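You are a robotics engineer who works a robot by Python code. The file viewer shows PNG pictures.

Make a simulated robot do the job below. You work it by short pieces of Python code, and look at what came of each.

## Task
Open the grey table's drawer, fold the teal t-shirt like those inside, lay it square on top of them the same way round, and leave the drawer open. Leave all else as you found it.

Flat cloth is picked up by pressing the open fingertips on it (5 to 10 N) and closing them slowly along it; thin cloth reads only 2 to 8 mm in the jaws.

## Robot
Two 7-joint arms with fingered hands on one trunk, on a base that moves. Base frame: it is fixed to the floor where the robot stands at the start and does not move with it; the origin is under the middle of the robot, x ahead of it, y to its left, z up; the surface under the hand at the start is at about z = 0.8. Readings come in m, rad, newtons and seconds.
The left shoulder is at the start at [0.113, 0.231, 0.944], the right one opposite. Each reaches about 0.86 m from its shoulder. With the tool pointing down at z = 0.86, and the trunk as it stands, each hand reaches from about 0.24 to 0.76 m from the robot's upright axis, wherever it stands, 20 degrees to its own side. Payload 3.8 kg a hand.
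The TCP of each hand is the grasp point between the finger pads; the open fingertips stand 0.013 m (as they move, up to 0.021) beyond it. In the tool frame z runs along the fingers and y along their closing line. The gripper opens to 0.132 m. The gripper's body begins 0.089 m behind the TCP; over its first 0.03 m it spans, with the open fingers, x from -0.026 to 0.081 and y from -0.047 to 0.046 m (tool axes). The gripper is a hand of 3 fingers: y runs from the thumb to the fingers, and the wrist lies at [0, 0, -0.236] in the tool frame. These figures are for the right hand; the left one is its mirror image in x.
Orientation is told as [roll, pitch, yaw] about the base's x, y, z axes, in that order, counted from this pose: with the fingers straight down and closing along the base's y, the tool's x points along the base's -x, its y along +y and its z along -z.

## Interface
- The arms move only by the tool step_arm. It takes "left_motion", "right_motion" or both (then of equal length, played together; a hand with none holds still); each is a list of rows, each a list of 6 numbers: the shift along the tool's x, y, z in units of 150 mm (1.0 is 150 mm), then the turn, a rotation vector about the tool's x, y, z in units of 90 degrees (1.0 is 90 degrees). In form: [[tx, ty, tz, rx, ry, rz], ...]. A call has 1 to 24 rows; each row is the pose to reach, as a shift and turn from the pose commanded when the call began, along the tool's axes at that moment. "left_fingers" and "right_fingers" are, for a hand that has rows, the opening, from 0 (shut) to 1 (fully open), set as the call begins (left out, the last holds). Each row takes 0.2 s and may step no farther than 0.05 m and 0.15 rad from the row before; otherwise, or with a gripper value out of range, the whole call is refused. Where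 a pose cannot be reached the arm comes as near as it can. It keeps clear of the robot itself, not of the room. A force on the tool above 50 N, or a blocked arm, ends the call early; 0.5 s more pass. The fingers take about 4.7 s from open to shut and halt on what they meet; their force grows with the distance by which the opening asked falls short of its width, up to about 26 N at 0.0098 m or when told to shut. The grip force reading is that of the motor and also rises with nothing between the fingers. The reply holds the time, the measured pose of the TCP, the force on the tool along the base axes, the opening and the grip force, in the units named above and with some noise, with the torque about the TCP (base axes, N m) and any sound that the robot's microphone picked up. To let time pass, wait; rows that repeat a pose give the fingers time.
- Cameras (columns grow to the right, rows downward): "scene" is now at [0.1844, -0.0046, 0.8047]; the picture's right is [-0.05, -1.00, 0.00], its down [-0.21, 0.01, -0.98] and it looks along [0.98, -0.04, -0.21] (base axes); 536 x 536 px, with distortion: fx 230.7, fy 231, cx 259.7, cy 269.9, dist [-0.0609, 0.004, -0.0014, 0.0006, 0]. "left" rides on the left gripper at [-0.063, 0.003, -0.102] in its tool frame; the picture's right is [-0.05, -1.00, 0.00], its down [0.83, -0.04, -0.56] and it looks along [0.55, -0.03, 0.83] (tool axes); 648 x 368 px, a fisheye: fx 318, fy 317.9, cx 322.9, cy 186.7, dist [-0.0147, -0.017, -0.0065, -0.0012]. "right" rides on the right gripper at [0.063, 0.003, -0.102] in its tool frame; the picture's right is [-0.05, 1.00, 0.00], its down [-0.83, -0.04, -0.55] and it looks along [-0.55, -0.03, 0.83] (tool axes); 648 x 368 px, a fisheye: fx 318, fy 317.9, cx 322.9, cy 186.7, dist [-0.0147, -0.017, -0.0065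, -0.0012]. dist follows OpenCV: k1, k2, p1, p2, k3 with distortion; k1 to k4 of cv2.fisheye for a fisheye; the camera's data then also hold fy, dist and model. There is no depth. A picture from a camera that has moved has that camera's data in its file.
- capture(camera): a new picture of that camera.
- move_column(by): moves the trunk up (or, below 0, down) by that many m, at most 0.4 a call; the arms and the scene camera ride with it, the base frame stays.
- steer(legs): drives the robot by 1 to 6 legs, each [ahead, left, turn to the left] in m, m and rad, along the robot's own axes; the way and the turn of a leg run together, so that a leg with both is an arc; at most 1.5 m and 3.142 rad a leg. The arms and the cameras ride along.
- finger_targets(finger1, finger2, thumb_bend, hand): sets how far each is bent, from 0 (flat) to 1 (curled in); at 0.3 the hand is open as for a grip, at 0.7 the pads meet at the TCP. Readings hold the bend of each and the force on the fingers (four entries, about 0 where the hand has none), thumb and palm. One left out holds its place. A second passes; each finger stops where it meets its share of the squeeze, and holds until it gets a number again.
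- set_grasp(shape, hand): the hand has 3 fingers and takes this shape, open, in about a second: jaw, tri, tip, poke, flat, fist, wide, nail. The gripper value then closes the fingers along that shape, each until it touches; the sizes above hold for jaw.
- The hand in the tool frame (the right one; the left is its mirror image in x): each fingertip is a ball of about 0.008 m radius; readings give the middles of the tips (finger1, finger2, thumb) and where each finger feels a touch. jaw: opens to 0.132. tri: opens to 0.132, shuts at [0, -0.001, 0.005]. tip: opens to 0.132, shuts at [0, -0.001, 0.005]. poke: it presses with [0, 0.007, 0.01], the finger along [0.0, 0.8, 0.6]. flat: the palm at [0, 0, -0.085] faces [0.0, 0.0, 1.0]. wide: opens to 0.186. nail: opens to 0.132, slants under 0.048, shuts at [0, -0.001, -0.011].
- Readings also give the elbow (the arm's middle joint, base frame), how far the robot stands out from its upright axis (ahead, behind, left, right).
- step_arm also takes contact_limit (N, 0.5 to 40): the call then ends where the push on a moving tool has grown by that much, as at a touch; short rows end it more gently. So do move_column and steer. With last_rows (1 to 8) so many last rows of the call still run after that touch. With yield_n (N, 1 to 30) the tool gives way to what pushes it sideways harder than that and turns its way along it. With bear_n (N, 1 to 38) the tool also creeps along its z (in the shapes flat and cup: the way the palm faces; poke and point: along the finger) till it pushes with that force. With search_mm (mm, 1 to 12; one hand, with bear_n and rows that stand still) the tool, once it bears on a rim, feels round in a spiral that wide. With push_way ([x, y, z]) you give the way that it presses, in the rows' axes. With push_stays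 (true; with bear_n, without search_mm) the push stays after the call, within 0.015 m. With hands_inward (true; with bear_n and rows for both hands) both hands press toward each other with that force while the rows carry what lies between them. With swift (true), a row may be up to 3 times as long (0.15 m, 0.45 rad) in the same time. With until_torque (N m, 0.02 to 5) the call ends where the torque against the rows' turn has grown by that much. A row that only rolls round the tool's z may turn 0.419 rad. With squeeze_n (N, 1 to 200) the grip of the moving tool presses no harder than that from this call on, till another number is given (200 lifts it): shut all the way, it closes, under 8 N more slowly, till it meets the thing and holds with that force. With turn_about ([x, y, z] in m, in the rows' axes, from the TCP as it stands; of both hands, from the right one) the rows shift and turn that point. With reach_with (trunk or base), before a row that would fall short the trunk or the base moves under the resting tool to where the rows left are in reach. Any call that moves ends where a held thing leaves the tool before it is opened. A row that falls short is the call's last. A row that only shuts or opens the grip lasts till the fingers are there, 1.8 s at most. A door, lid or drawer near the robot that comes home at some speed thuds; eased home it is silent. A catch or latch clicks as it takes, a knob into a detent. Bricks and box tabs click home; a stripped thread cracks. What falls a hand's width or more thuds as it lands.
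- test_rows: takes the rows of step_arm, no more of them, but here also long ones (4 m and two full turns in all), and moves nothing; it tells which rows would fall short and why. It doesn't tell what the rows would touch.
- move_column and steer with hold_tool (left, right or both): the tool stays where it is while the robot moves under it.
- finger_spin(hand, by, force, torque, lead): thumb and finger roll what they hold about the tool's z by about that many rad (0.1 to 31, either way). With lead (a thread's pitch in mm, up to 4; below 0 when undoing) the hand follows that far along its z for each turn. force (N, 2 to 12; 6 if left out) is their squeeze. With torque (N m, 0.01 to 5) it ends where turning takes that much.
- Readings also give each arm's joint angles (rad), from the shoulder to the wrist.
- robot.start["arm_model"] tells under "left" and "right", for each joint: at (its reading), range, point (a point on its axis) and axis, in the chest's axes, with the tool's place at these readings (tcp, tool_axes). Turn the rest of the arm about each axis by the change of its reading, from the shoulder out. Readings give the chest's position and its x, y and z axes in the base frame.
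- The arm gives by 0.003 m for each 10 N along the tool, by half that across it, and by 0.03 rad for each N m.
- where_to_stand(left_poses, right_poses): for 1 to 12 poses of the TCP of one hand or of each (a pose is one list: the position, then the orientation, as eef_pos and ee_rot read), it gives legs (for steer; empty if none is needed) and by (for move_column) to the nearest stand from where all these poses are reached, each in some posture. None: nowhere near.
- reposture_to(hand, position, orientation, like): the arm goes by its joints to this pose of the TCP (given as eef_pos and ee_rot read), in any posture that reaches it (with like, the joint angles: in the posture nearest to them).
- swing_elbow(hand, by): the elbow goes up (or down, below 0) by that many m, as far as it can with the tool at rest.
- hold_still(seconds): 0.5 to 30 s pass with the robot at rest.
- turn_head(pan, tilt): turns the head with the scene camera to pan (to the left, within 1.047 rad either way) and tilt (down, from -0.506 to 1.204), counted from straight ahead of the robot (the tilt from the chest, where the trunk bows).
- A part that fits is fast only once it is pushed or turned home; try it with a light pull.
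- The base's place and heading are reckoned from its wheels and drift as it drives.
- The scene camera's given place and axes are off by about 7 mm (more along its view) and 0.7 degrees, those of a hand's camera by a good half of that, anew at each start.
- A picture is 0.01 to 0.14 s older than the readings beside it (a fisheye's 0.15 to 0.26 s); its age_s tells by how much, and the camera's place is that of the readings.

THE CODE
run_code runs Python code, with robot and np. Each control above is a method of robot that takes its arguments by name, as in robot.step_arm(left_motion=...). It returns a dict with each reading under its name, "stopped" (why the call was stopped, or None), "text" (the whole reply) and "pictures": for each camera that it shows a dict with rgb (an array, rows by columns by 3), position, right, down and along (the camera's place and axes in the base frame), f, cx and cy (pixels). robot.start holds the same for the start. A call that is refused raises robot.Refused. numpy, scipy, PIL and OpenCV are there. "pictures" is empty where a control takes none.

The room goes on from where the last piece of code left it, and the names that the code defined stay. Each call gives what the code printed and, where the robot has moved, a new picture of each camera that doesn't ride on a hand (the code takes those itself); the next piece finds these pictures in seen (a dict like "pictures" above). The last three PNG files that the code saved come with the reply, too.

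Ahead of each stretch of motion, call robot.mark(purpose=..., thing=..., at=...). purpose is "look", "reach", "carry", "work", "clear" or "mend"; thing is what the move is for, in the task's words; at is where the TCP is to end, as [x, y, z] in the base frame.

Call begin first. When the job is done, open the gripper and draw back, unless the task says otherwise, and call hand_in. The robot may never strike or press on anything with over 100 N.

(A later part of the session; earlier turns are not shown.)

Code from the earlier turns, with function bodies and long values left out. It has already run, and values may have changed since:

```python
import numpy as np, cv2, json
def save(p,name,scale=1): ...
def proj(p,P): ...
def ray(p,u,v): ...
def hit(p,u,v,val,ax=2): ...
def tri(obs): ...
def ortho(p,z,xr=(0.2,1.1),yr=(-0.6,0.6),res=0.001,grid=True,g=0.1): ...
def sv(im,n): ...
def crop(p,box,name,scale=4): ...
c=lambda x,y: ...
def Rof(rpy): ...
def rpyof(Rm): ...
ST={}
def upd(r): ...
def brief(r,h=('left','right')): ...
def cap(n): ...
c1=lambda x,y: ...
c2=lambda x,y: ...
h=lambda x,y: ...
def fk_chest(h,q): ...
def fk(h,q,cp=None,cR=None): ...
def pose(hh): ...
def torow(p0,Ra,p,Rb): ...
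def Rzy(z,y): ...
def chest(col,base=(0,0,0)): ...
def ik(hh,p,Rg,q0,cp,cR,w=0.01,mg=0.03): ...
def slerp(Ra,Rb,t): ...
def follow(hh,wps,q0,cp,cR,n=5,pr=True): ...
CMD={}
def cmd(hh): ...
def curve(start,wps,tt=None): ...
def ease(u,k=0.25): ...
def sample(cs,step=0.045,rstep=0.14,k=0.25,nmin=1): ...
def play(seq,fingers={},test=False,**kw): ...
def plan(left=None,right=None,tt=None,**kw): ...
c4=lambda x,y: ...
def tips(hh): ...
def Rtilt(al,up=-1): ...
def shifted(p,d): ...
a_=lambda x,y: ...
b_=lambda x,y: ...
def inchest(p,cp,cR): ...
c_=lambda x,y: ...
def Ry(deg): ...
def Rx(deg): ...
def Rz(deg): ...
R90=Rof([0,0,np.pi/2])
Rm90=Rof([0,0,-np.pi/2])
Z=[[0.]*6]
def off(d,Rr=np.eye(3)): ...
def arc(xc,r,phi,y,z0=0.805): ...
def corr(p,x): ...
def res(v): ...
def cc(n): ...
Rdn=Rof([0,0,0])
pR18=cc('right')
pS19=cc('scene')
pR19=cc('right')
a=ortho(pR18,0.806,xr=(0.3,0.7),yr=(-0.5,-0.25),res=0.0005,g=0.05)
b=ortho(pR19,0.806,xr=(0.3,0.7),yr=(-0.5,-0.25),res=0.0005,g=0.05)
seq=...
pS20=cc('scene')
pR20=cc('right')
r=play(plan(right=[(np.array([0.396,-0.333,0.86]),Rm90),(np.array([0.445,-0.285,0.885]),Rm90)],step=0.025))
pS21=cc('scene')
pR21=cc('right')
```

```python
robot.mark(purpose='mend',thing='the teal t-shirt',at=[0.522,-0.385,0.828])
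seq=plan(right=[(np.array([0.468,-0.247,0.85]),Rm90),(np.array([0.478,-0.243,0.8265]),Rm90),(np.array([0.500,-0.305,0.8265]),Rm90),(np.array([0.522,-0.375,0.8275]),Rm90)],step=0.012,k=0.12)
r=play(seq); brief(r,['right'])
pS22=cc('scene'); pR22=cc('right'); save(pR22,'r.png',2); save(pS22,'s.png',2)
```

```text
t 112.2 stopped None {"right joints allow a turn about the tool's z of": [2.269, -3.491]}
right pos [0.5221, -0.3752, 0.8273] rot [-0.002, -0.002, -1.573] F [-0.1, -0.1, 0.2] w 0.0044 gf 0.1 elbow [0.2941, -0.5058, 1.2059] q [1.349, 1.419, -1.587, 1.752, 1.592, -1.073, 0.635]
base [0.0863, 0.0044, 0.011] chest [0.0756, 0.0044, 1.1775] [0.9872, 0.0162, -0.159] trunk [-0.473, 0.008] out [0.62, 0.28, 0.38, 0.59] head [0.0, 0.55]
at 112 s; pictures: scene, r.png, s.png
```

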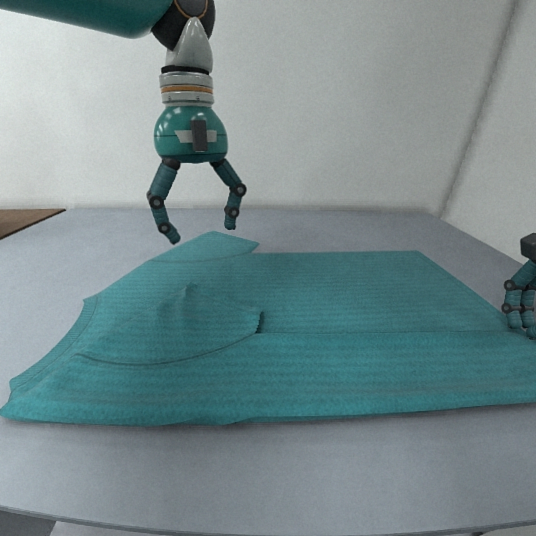

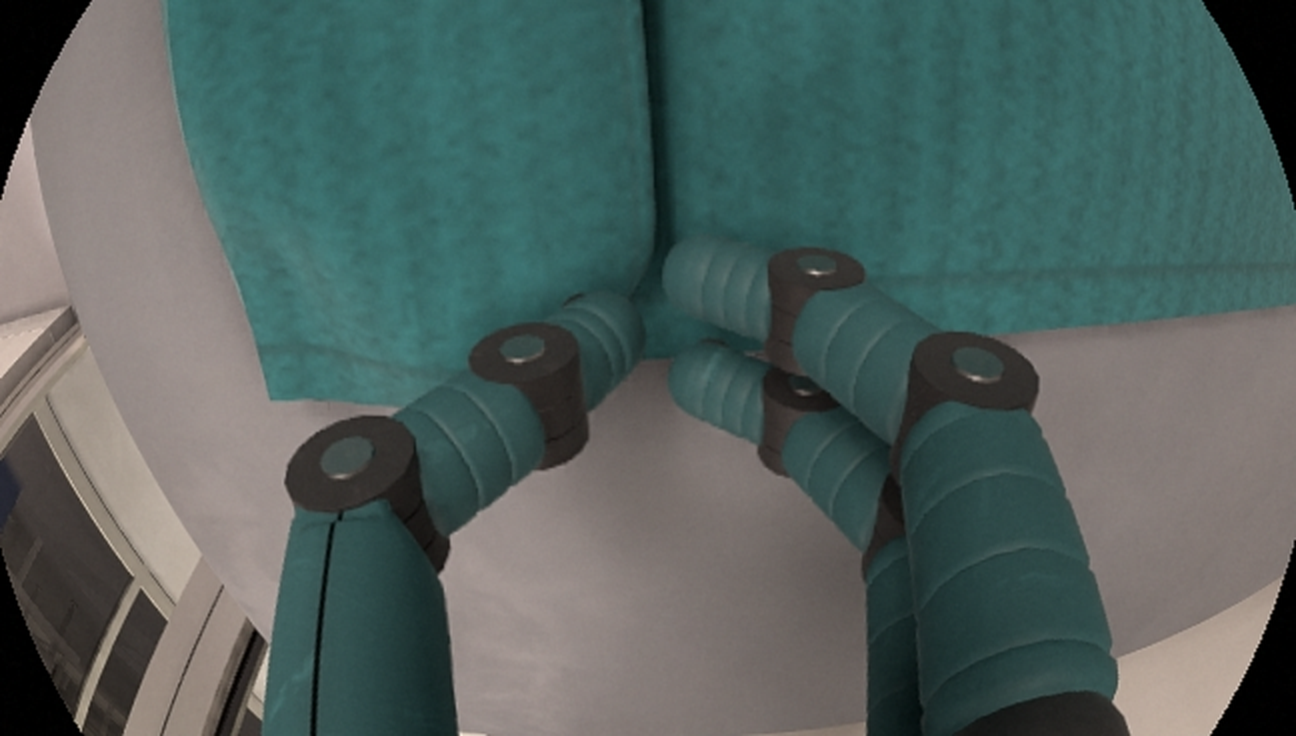

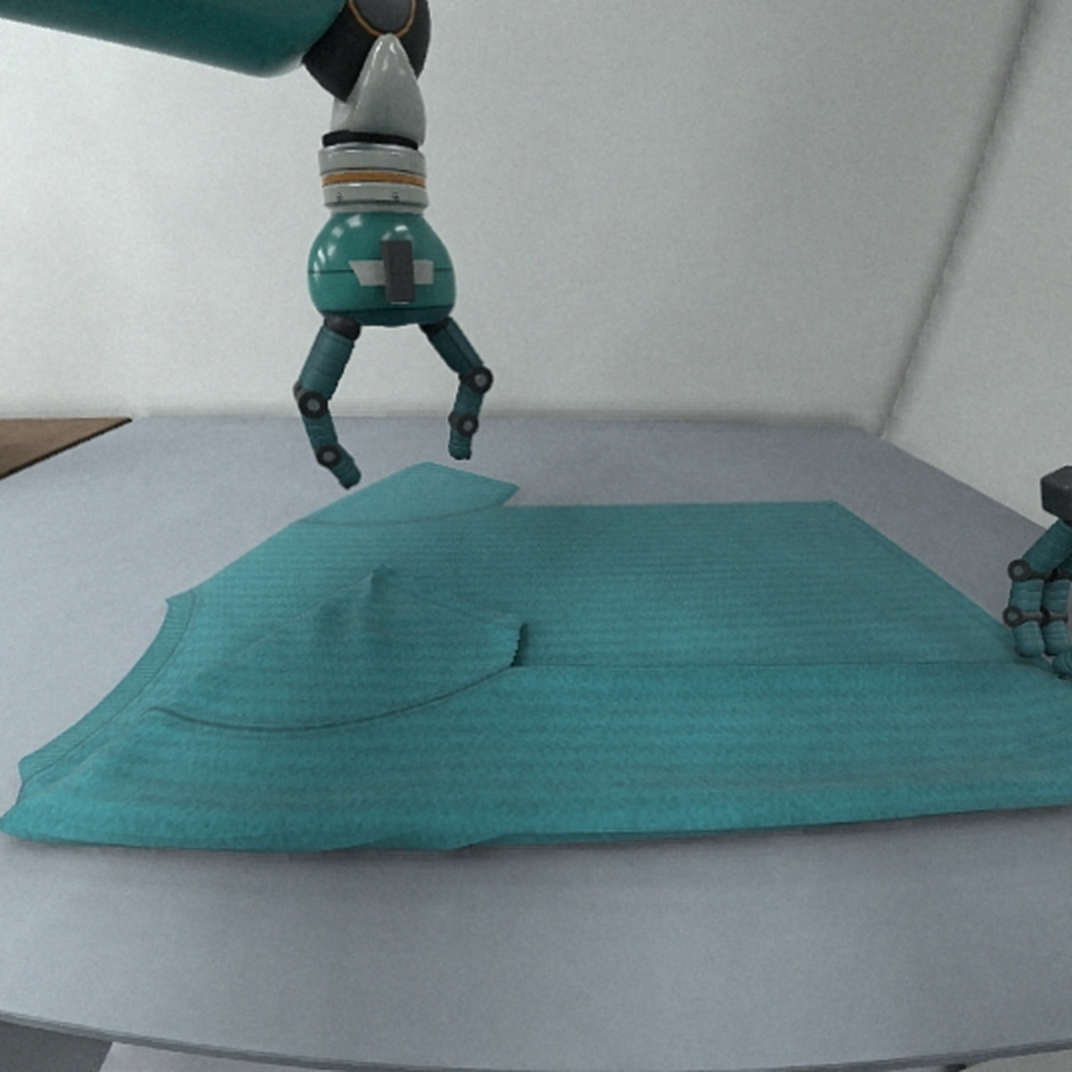

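```python
def outline(p,z=0.805,xr=(0.3,1.0),yr=(-0.5,0.45)):
    im=ortho(p,z,xr=xr,yr=yr,res=0.001,grid=False).astype(float)
    m=((im[...,1]-im[...,0])/(im[...,1]+im[...,0]+5)>0.17)
    return m
def widths(p,ys,z=0.805):
    m=outline(p,z)
    for y in ys:
        c=int(round((0.45-y)/0.001)); i=np.where(m[:,c-2:c+3].mean(1)>0.5)[0]
        if len(i): print('y %.2f near %.3f far %.3f w %.3f'%(y,1.0-i.max()*0.001,1.0-i.min()*0.001,(i.max()-i.min())*0.001))
widths(pS22,[0.27,0.2,0.1,0.0,-0.05,-0.1,-0.2,-0.28]); print(hit(pR22,*h(268,400),0.807),hit(pR22,*h(165,10),0.807))
wl=[(np.array([0.455,0.125,0.865]),Rdn),(np.array([0.448,0.125,0.820]),Rdn)]
wr=[(np.array([0.515,-0.36,0.86]),Rm90),(np.array([0.472,-0.17,0.855]),Rm90),(np.array([0.468,-0.16,0.8215]),Rm90)]
cs={'left':curve(cmd('left'),wl,[0,0.75,1]),'right':curve(cmd('right'),wr,[0,0.17,0.77,1])}
seq=sample(cs,step=0.035); play(seq,test=True)
robot.mark(purpose='mend',thing='the teal t-shirt',at=[0.448,0.125,0.82])
r=play(seq); print(r['left_wrist_force'],r['right_wrist_force'])
robot.mark(purpose='mend',thing='the teal t-shirt',at=[0.412,0.123,0.82])
r=play(plan(left=[(np.array([0.412,0.123,0.820]),Rdn)],right=[(np.array([0.430,-0.162,0.8215]),Rm90)],step=0.008)); brief(r)
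pS23=cc('scene'); save(pS23,'s.png',2); sv(ortho(pS23,0.805,xr=(0.3,1.0),yr=(-0.5,0.45),res=0.001,g=0.05),'o.png')
widths(pS23,[0.27,0.2,0.1,0.0,-0.05,-0.1,-0.2,-0.28])
```

```text
y 0.27 near 0.396 far 0.934 w 0.538
y 0.20 near 0.397 far 0.819 w 0.422
y 0.10 near 0.403 far 1.000 w 0.597
y 0.00 near 0.409 far 0.768 w 0.359
y -0.05 near 0.412 far 0.771 w 0.359
y -0.10 near 0.415 far 0.774 w 0.359
y -0.20 near 0.419 far 0.781 w 0.362
y -0.28 near 0.420 far 0.787 w 0.367
[ 0.41384904 -0.39769568  0.807     ] [ 0.41246544 -0.28905572  0.807     ]
17 rows; ['every row is in reach']
[-0.3, -0.2, 0.0] [0.0, -0.2, 0.3]
t 117.6 stopped None {"left joints allow a turn about the tool's z of": [3.142, -3.316], "right joints allow a turn about the tool's z of": [1.571, -4.538]}
left pos [0.4123, 0.1233, 0.8201] rot [0.0, -0.004, 0.002] F [0.6, 0.0, -0.2] w 0.0692 gf 0.1 elbow [0.3892, 0.409, 1.144] q [1.408, 0.89, -1.536, 2.159, -1.883, 1.302, 0.024]
right pos [0.4301, -0.1623, 0.8216] rot [0.002, 0.002, -1.573] F [-0.3, 0.0, 0.3] w 0.0044 gf 0.0 elbow [0.377, -0.432, 1.1769] q [1.452, 1.072, -1.628, 2.176, 1.297, -1.183, 1.484]
base [0.0863, 0.0044, 0.011] chest [0.0761, 0.0044, 1.1771] [0.9868, 0.0162, -0.1611] trunk [-0.473, 0.008] out [0.42, 0.28, 0.47, 0.51] head [0.0, 0.55]
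y 0.27 near 0.390 far 0.672 w 0.282
y 0.20 near 0.387 far 0.823 w 0.436
y 0.10 near 0.392 far 0.876 w 0.484
y 0.00 near 0.397 far 0.768 w 0.371
y -0.05 near 0.398 far 0.771 w 0.373
y -0.10 near 0.400 far 0.775 w 0.375
y -0.20 near 0.419 far 0.781 w 0.362
y -0.28 near 0.409 far 0.786 w 0.377
at 118 s; pictures: scene, s.png, o.png
```

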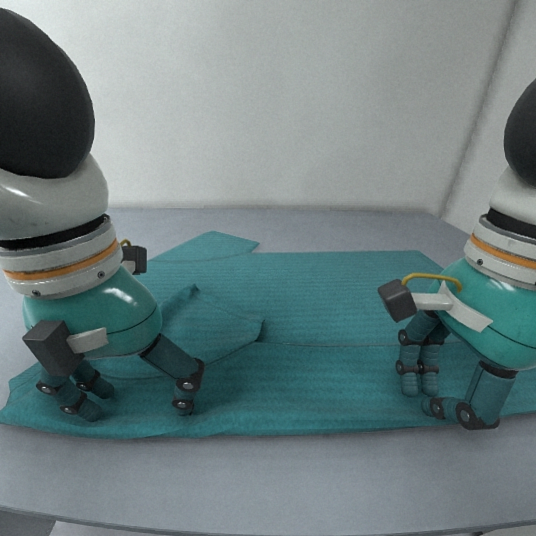

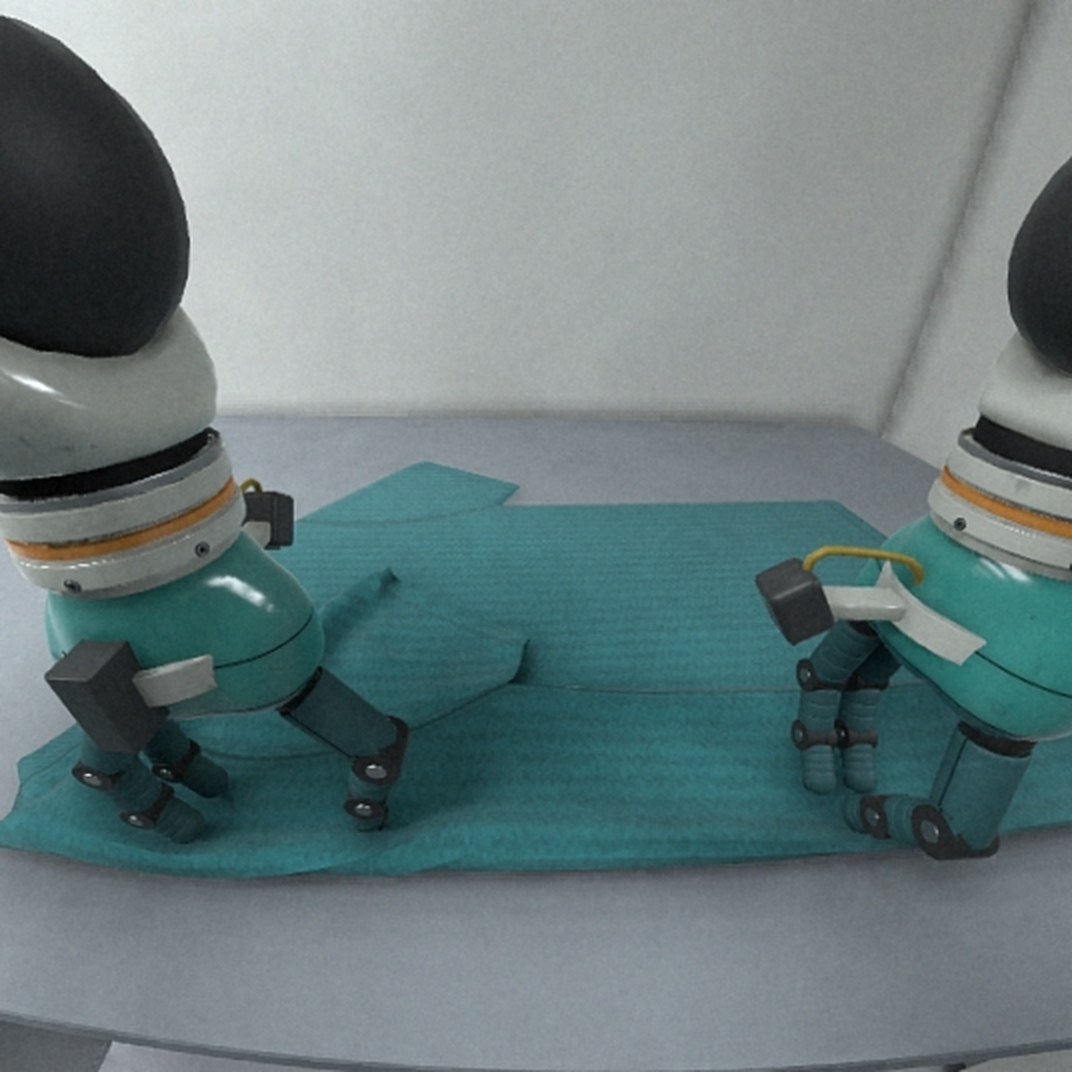

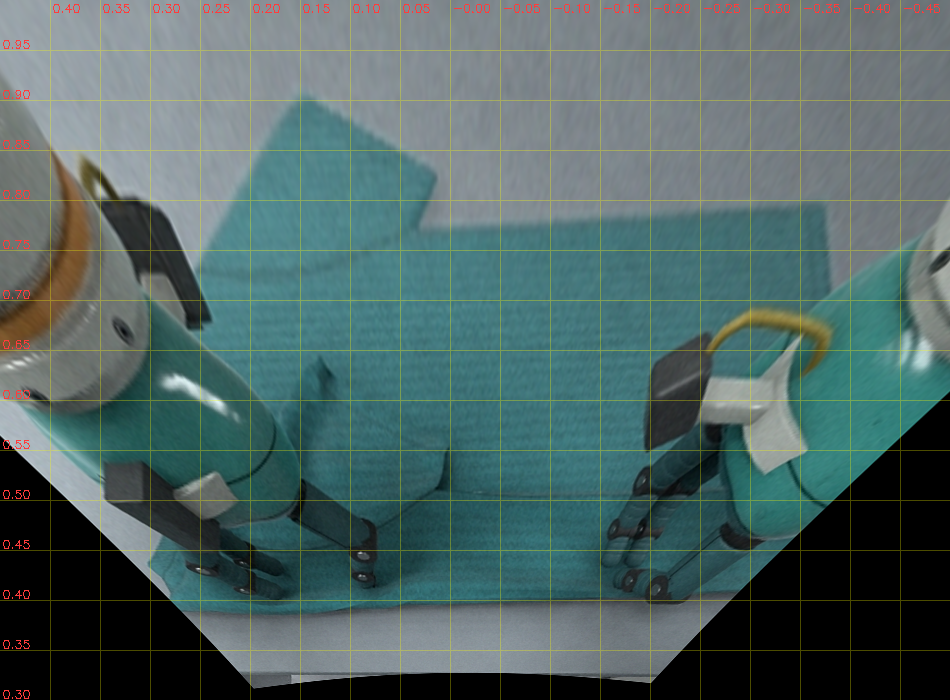

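```python
def base(): return np.array(ST['robot x, y, heading'])
def rel2now(p,Rm,b1):
    b0=base(); A=Rz(np.degrees(b0[2]-b1[2]))
    return np.r_[b0[:2],0]+A@(np.array(p)-np.r_[b1[:2],0]),A@Rm
def leg_to(b1):
    b0=base(); d=Rz(-np.degrees(b0[2]))@np.r_[np.array(b1[:2])-b0[:2],0]; th=b1[2]-b0[2]
    # an arc leg: way and turn run together
    if abs(th)>1e-4:
        V=np.array([[np.sin(th),-(1-np.cos(th))],[1-np.cos(th),np.sin(th)]])/th; dd=np.linalg.solve(V,d[:2])
    else: dd=d[:2]
    return [float(dd[0]),float(dd[1]),float(th)]
b1=np.array([0.228,0.0,-0.11])
tL=rel2now([0.845,0.143,0.885],Ry(-3)@R90,b1); tR=rel2now([0.775,-0.343,0.885],Rm90,b1)
print(tL[0],tR[0],leg_to(b1))
wl=[(np.array([0.399,0.122,0.820]),Rdn),(np.array([0.399,0.122,0.855]),Rdn),(np.array([0.52,0.16,0.89]),Rof([0,0,0.75])),tL]
wr=[(np.array([0.417,-0.163,0.8215]),Rm90),(np.array([0.417,-0.163,0.855]),Rm90),(np.array([0.53,-0.21,0.89]),Rm90),tR]
seq=plan(left=wl,right=wr,tt=[0,0.1,0.22,0.6,1],step=0.04,k=0.15); play(seq,test=True)
```

```text
[0.68152795 0.2208294  0.885     ] [ 0.67070237 -0.27006652  0.885     ] [0.14183065307306575, 0.002618272359747397, -0.121]
20 rows; ['every row is in reach']
at 118 s; pictures: scene
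```

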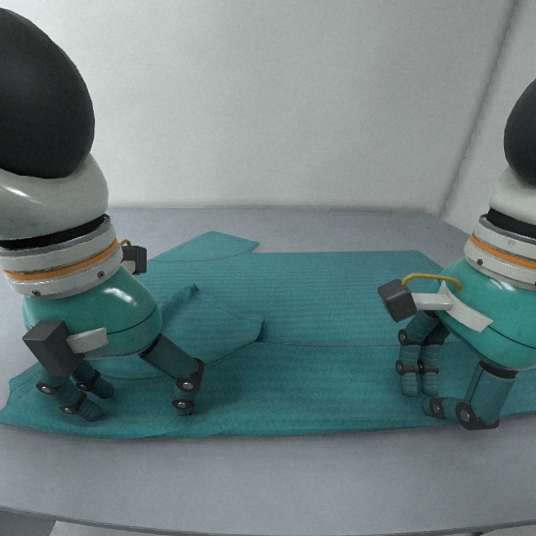

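```python
robot.mark(purpose='reach',thing='the teal t-shirt',at=[float(x) for x in tL[0]])
r=play(seq,fingers={'right':0.28}); brief(r)
pS24=cc('scene'); pL24=cc('left'); pR24=cc('right'); save(pL24,'l.png',2); save(pR24,'r.png',2)
sv(ortho(pS24,0.805,xr=(0.3,1.0),yr=(-0.5,0.45),res=0.001,g=0.05),'o.png')
widths(pS24,[0.27,0.2,0.1,0.0,-0.05,-0.1,-0.2,-0.28])
```

```text
t 122.0 stopped None {"left joints allow a turn about the tool's z of": [3.665, -2.269], "right joints allow a turn about the tool's z of": [2.618, -3.316]}
left pos [0.6819, 0.221, 0.8853] rot [-0.054, 0.0, 1.693] F [-0.2, -0.2, -0.5] w 0.0692 gf 0.0 elbow [0.4129, 0.3668, 1.167] q [1.518, 0.778, -1.351, 1.11, -1.592, 1.377, 0.754]
right pos [0.671, -0.2702, 0.8858] rot [0.002, 0.0, -1.449] F [-0.3, -0.2, -0.1] w 0.0376 gf 0.0 elbow [0.406, -0.3901, 1.1908] q [1.553, 0.944, -1.513, 1.148, 1.721, -1.319, 0.403]
base [0.0863, 0.0044, 0.011] chest [0.0764, 0.0046, 1.1768] [0.9865, 0.0161, -0.1627] trunk [-0.473, 0.008] out [0.67, 0.28, 0.43, 0.47] head [0.0, 0.55]
y 0.27 near 0.390 far 0.679 w 0.289
y 0.20 near 0.384 far 0.823 w 0.439
y 0.10 near 0.386 far 0.875 w 0.489
y 0.00 near 0.393 far 0.769 w 0.376
y -0.05 near 0.396 far 0.771 w 0.375
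y -0.10 near 0.398 far 0.775 w 0.377
y -0.20 near 0.400 far 0.780 w 0.380
y -0.28 near 0.404 far 0.786 w 0.382
at 122 s; pictures: scene, l.png, r.png, o.png
```

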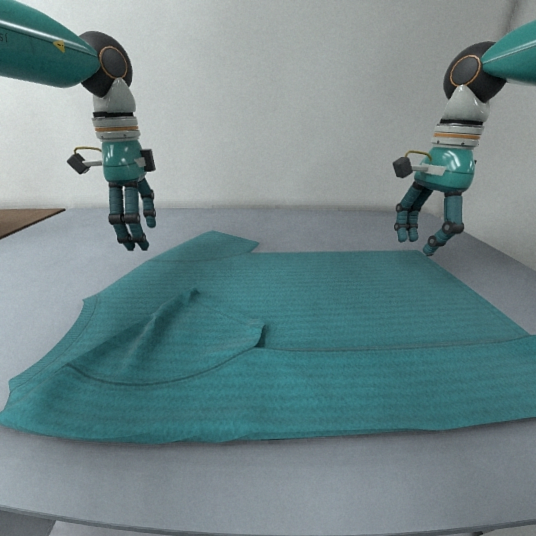

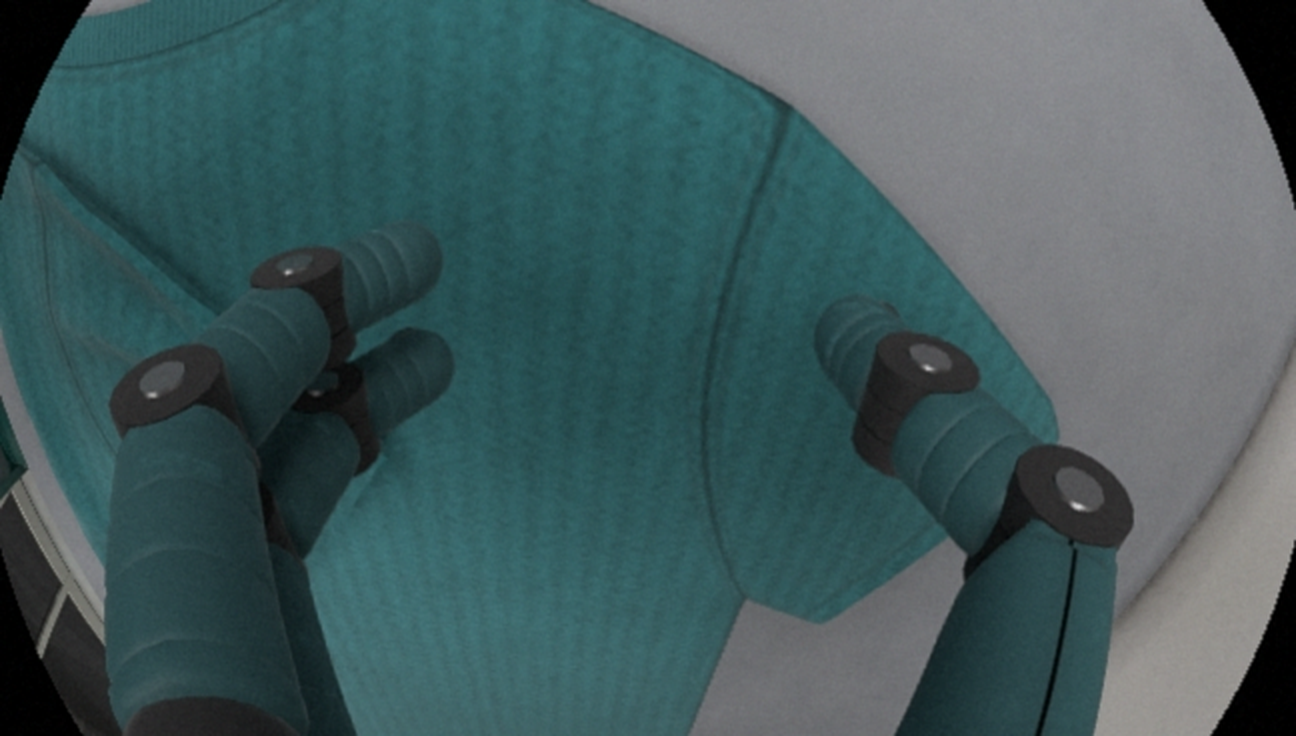

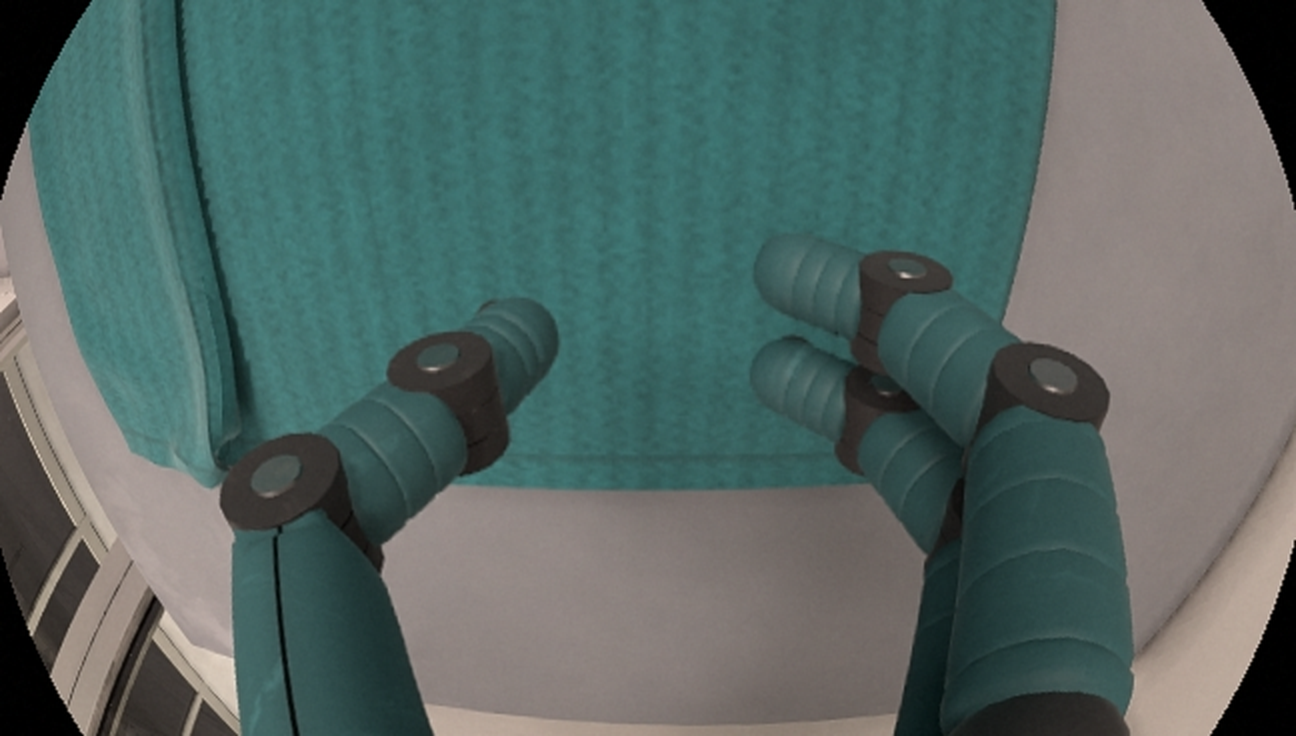

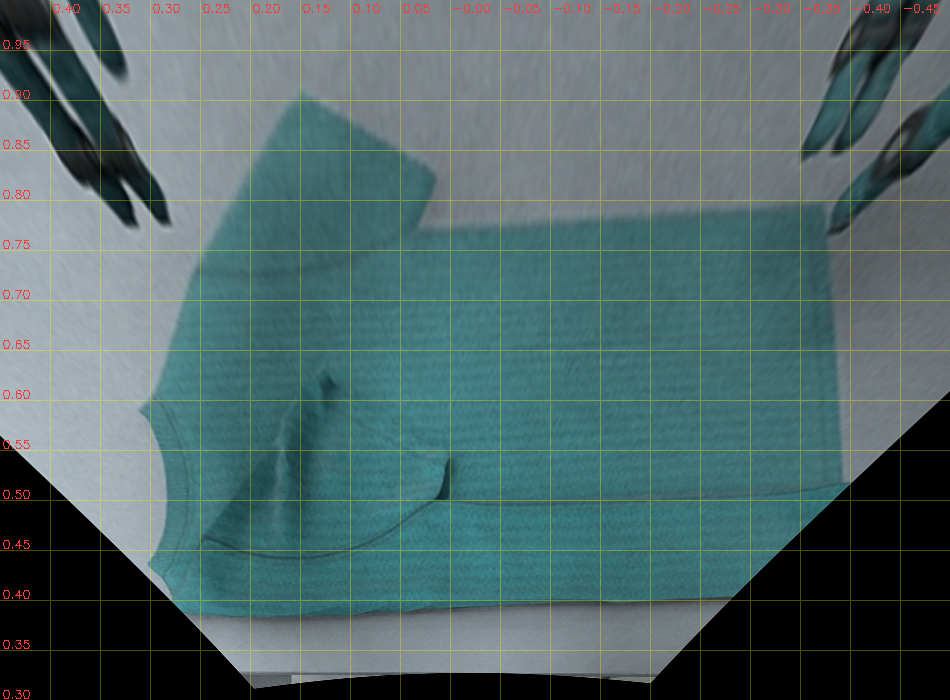

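```python
robot.mark(purpose='reach',thing='the teal t-shirt',at=[0.845,0.143,0.885])
r=upd(robot.steer(legs=[leg_to(b1)])); CMD.clear(); brief(r)
pS25=cc('scene'); pL25=cc('left'); pR25=cc('right'); save(pL25,'l.png',2); save(pR25,'r.png',2)
a=ortho(pL25,0.804,xr=(0.68,0.98),yr=(-0.05,0.25),res=0.0005,g=0.05); b=ortho(pR25,0.805,xr=(0.62,0.92),yr=(-0.5,-0.2),res=0.0005,g=0.05)
sv(np.hstack([a[:600,:600],b[:600,:600]]),'o.png')
```

```text
t 124.0 stopped None {}
left pos [0.8446, 0.1413, 0.8855] rot [-0.056, 0.0, 1.567] F [0.0, -0.2, -0.5] w 0.0692 gf 0.0 elbow [0.5971, 0.32, 1.167] q [1.518, 0.778, -1.353, 1.114, -1.593, 1.375, 0.754]
right pos [0.7727, -0.3445, 0.8861] rot [0.003, -0.002, -1.574] F [-0.4, -0.1, -0.1] w 0.0376 gf 0.0 elbow [0.495, -0.4311, 1.1909] q [1.553, 0.944, -1.513, 1.152, 1.721, -1.319, 0.407]
base [0.2272, 0.0016, -0.11] chest [0.2168, 0.0021, 1.1769] [0.981, -0.1067, -0.1622] trunk [-0.473, 0.008] out [0.67, 0.28, 0.43, 0.47] head [0.0, 0.55]
at 124 s; pictures: scene, l.png, r.png, o.png
```

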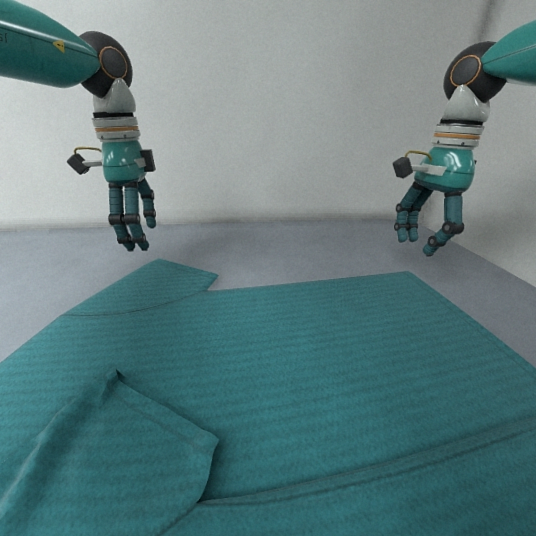

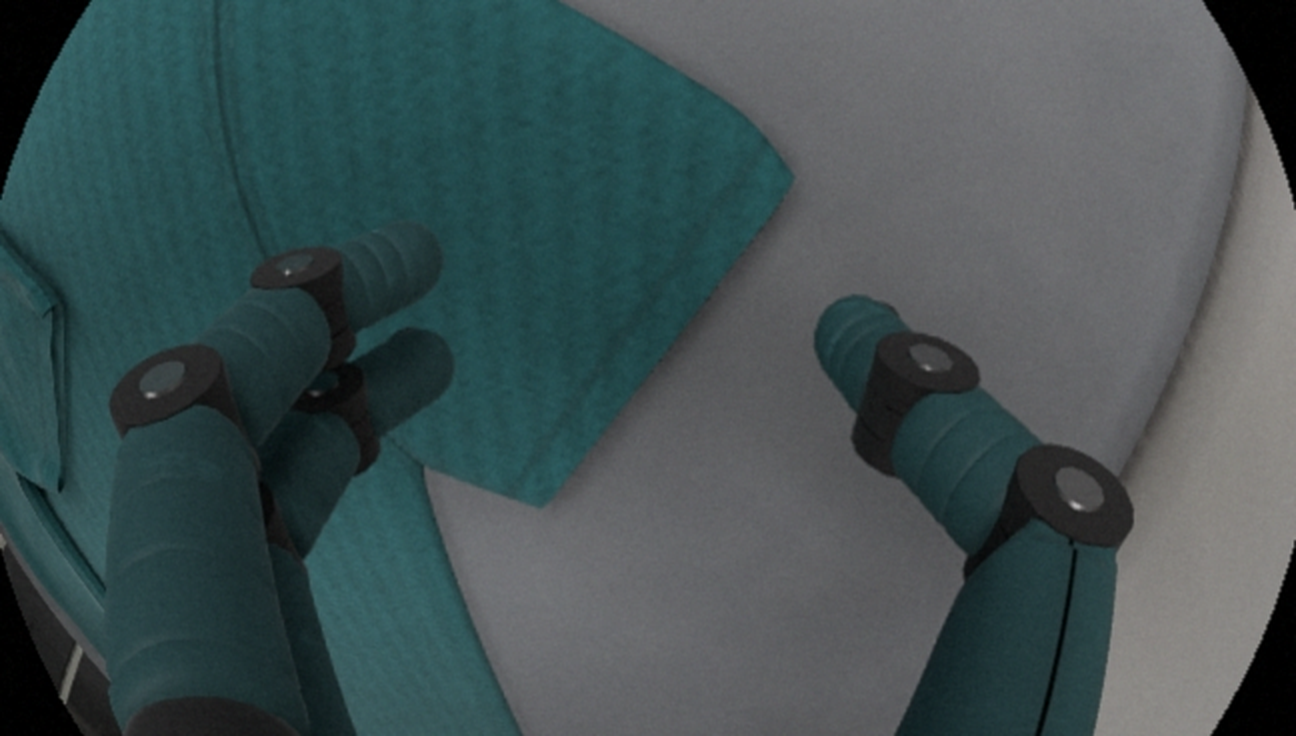

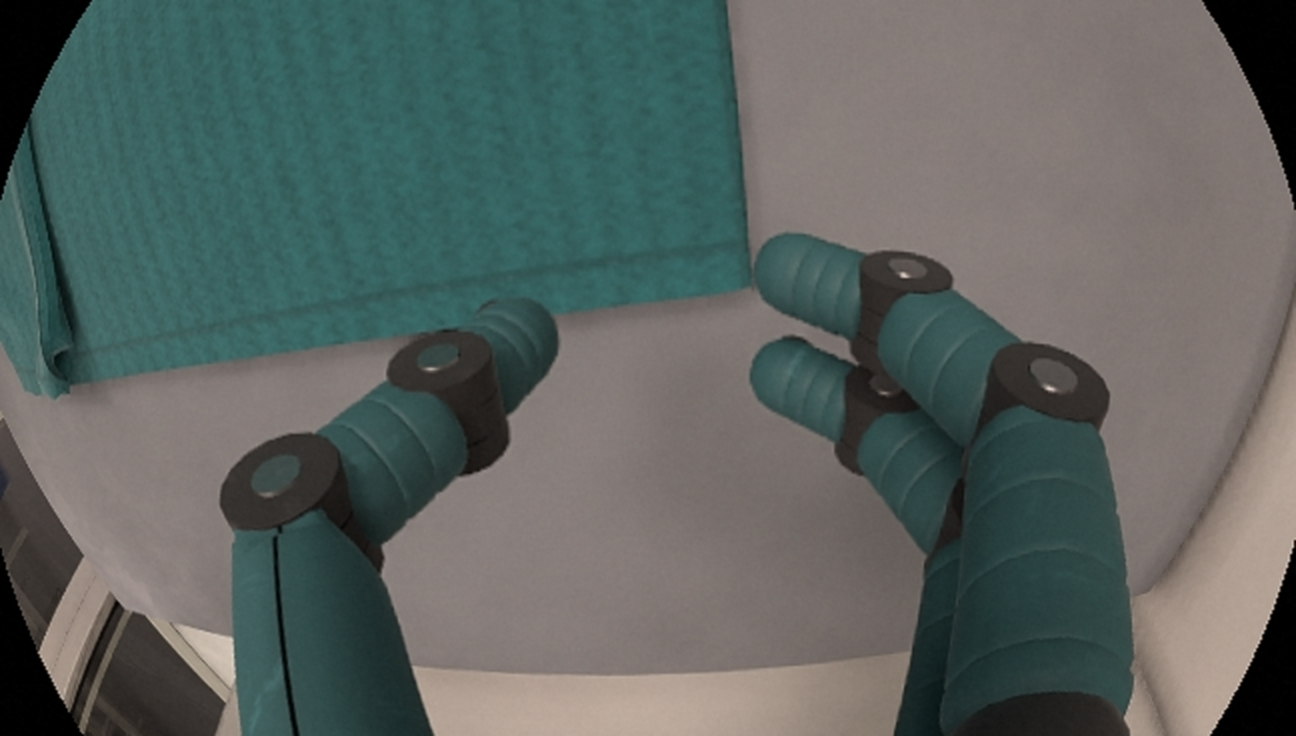

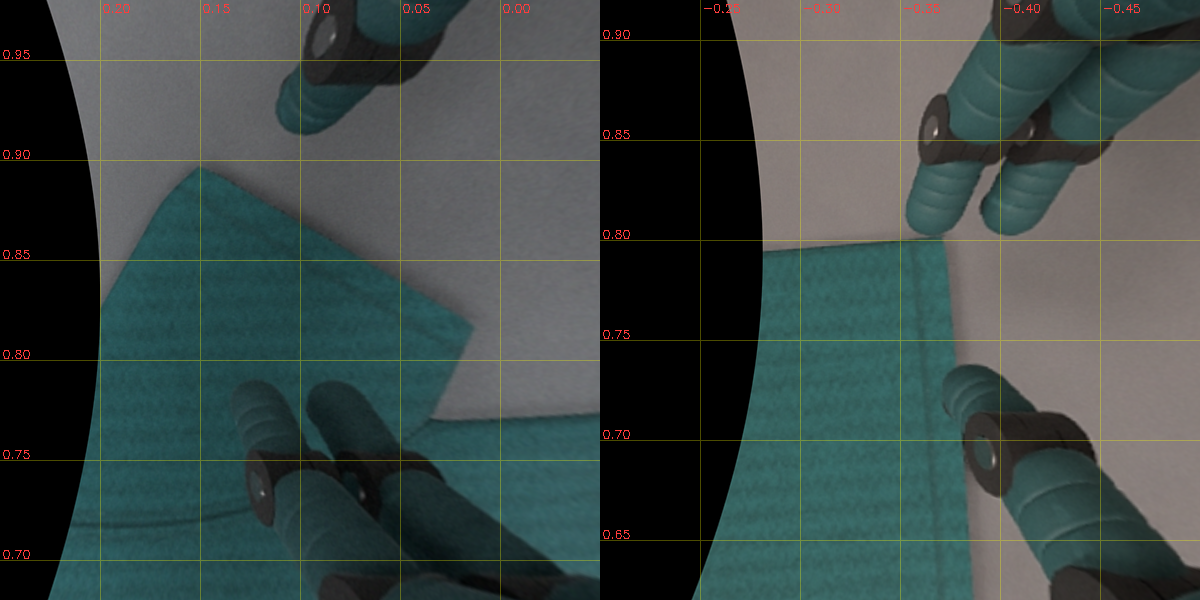

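```python
def raw(p,n): return cap(n)
Lr=cap('left'); Rr=cap('right')
print(hit(Lr,*h(795,177),0.805),hit(Rr,*h(751,288),0.806),hit(Rr,*h(742,170),0.806))
RL=Rz(4)@R90; RR=Rz(4)@Rm90
gL=np.array([0.852,0.146,0.825]); gR=np.array([0.7875,-0.347,0.826])
seq=plan(left=[(gL+[0,0,0.02],RL),(gL,RL)],right=[(gR+[0,0,0.02],RR),(gR,RR)],step=0.015); play(seq,test=True)
robot.mark(purpose='reach',thing='the teal t-shirt',at=[0.852,0.146,0.815])
r=play(seq,fingers={'left':0.30})
r=play({hh:[cmd(hh)]*6 for hh in('left','right')},bear_n=7); brief(r); print(np.round(tips('left'),4),np.round(tips('right'),4))
save(cc('left'),'l.png',2); save(cc('right'),'r.png',2)
```

```text
[0.89413627 0.15362686 0.805     ] [ 0.80459884 -0.37117973  0.806     ] [ 0.80138444 -0.33193128  0.806     ]
6 rows; ['every row is in reach']
t 126.9 stopped None {'left_mean force': [0.05, -0.18, 1.68], 'right_mean force': [-0.47, -0.48, 2.12], 'right_touch': [None, [-0.0161, 0.026, 0.014], None], "left joints allow a turn about the tool's z of": [3.665, -2.269], "right joints allow a turn about the tool's z of": [2.793, -3.142]}
left pos [0.8519, 0.1458, 0.814] rot [0.003, 0.003, 1.639] F [-0.2, -0.6, 7.9] w 0.04 gf 0.1 elbow [0.5992, 0.284, 1.1251] q [1.435, 0.627, -1.367, 0.827, -1.58, 1.319, 0.661]
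right pos [0.7878, -0.3474, 0.8155] rot [-0.005, 0.0, -1.508] F [-1.0, -0.4, 8.0] w 0.0384 gf 0.1 elbow [0.511, -0.4011, 1.143] q [1.443, 0.792, -1.497, 0.911, 1.689, -1.25, 0.229]
base [0.2274, 0.0015, -0.11] chest [0.2161, 0.0023, 1.1773] [0.9814, -0.1068, -0.1598] trunk [-0.473, 0.008] out [0.68, 0.28, 0.39, 0.44] head [0.0, 0.55]
[[0.8243 0.1558 0.8088]
 [0.8258 0.132  0.8093]
 [0.8805 0.147  0.8106]] [[ 0.8141 -0.3334  0.8107]
 [ 0.8152 -0.3572  0.8098]
 [ 0.7611 -0.3494  0.8113]]
at 127 s; pictures: scene, l.png, r.png
```

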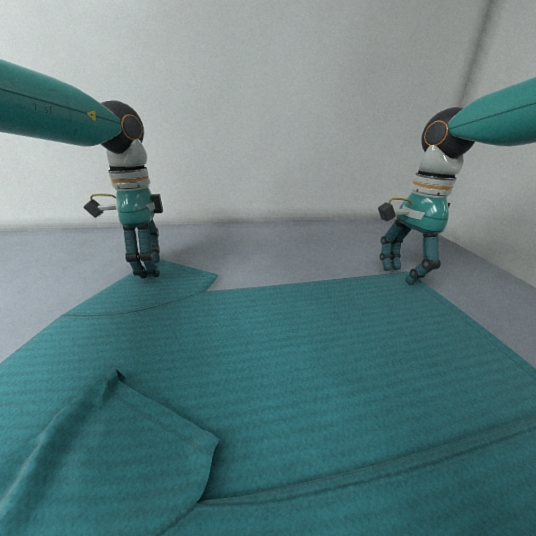

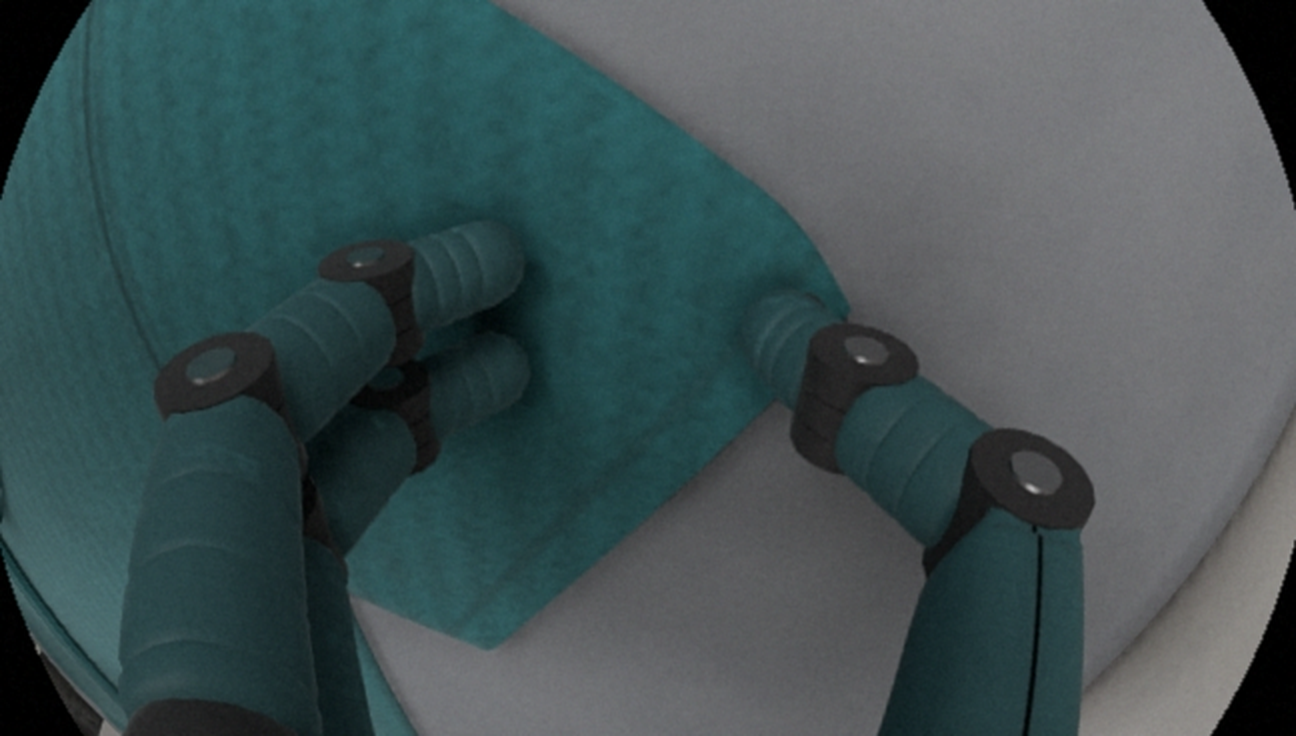

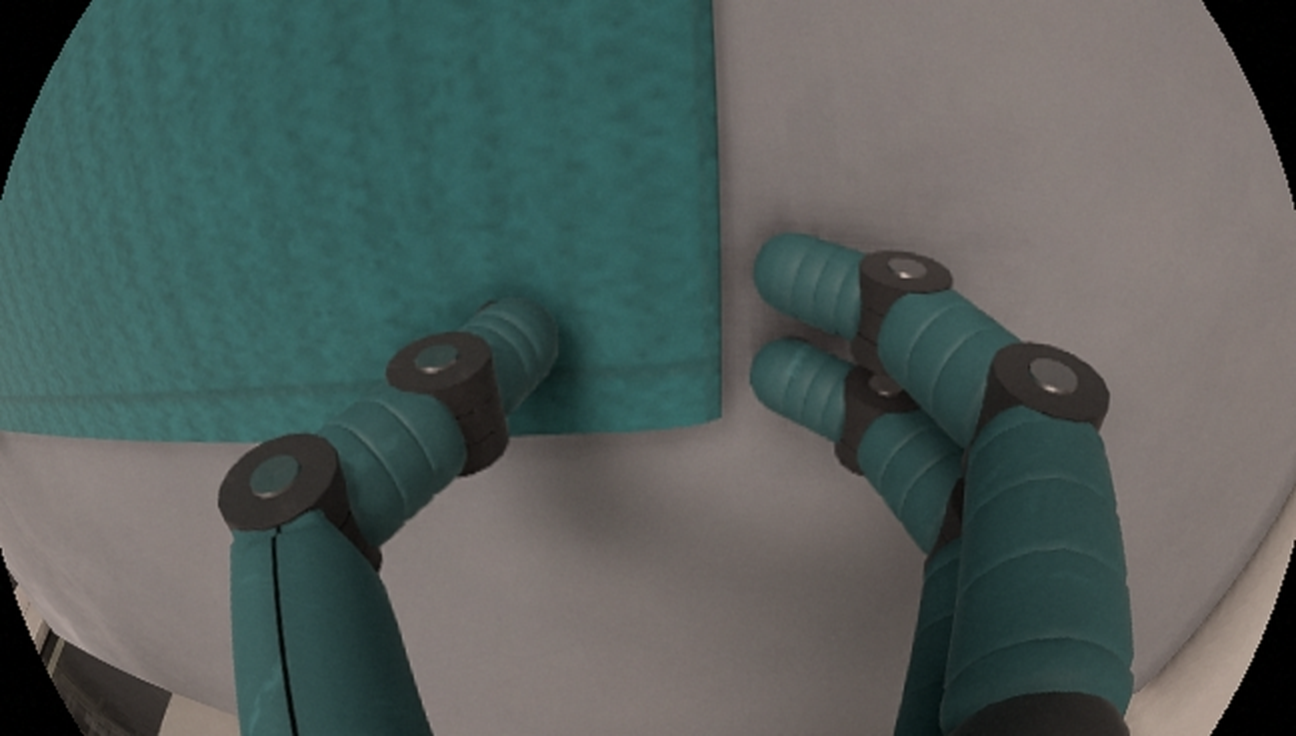

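```python
robot.mark(purpose='work',thing='the teal t-shirt',at=[0.845,0.145,0.845])
r=upd(robot.step_arm(left_motion=Z*8,right_motion=Z*8,left_fingers=0.0,right_fingers=0.0,bear_n=7)); CMD.clear(); print(r['time_s'],r['left_grip_width'],r['right_grip_width'],r['left_finger_force'],r['right_finger_force'])
pl=cmd('left')[0]; pr=cmd('right')[0]
r=play(plan(left=[(pl+[-0.002,0,0.018],RL),(pl+[-0.010,-0.001,0.045],Ry(-4)@RL)],right=[(pr+[-0.001,0,0.014],RR),(pr+[-0.007,0,0.028],Ry(-6)@RR)],step=0.012)); brief(r)
pS26=cc('scene'); save(cc('left'),'l.png',2); save(cc('right'),'r.png',2); save(pS26,'s.png',2)
```

```text
131.1 0.0 0.0 25.7 26.5
t 133.5 stopped None {"left joints allow a turn about the tool's z of": [3.84, -2.094], "right joints allow a turn about the tool's z of": [2.618, -3.316]}
left pos [0.8421, 0.1451, 0.855] rot [-0.068, 0.004, 1.646] F [0.2, -0.6, -0.7] w 0.0 gf 25.5 elbow [0.5948, 0.324, 1.1521] q [1.471, 0.777, -1.367, 1.127, -1.627, 1.316, 0.848]
right pos [0.7813, -0.3469, 0.8396] rot [0.107, -0.007, -1.499] F [-0.1, -0.2, -0.3] w 0.0 gf 26.1 elbow [0.4871, -0.44, 1.165] q [1.452, 0.951, -1.485, 1.204, 1.602, -1.157, 0.382]
base [0.2274, 0.0016, -0.11] chest [0.2178, 0.0021, 1.1768] [0.9808, -0.1068, -0.163] trunk [-0.473, 0.008] out [0.65, 0.28, 0.43, 0.48] head [0.0, 0.55]
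at 134 s; pictures: scene, l.png, r.png, s.png
```

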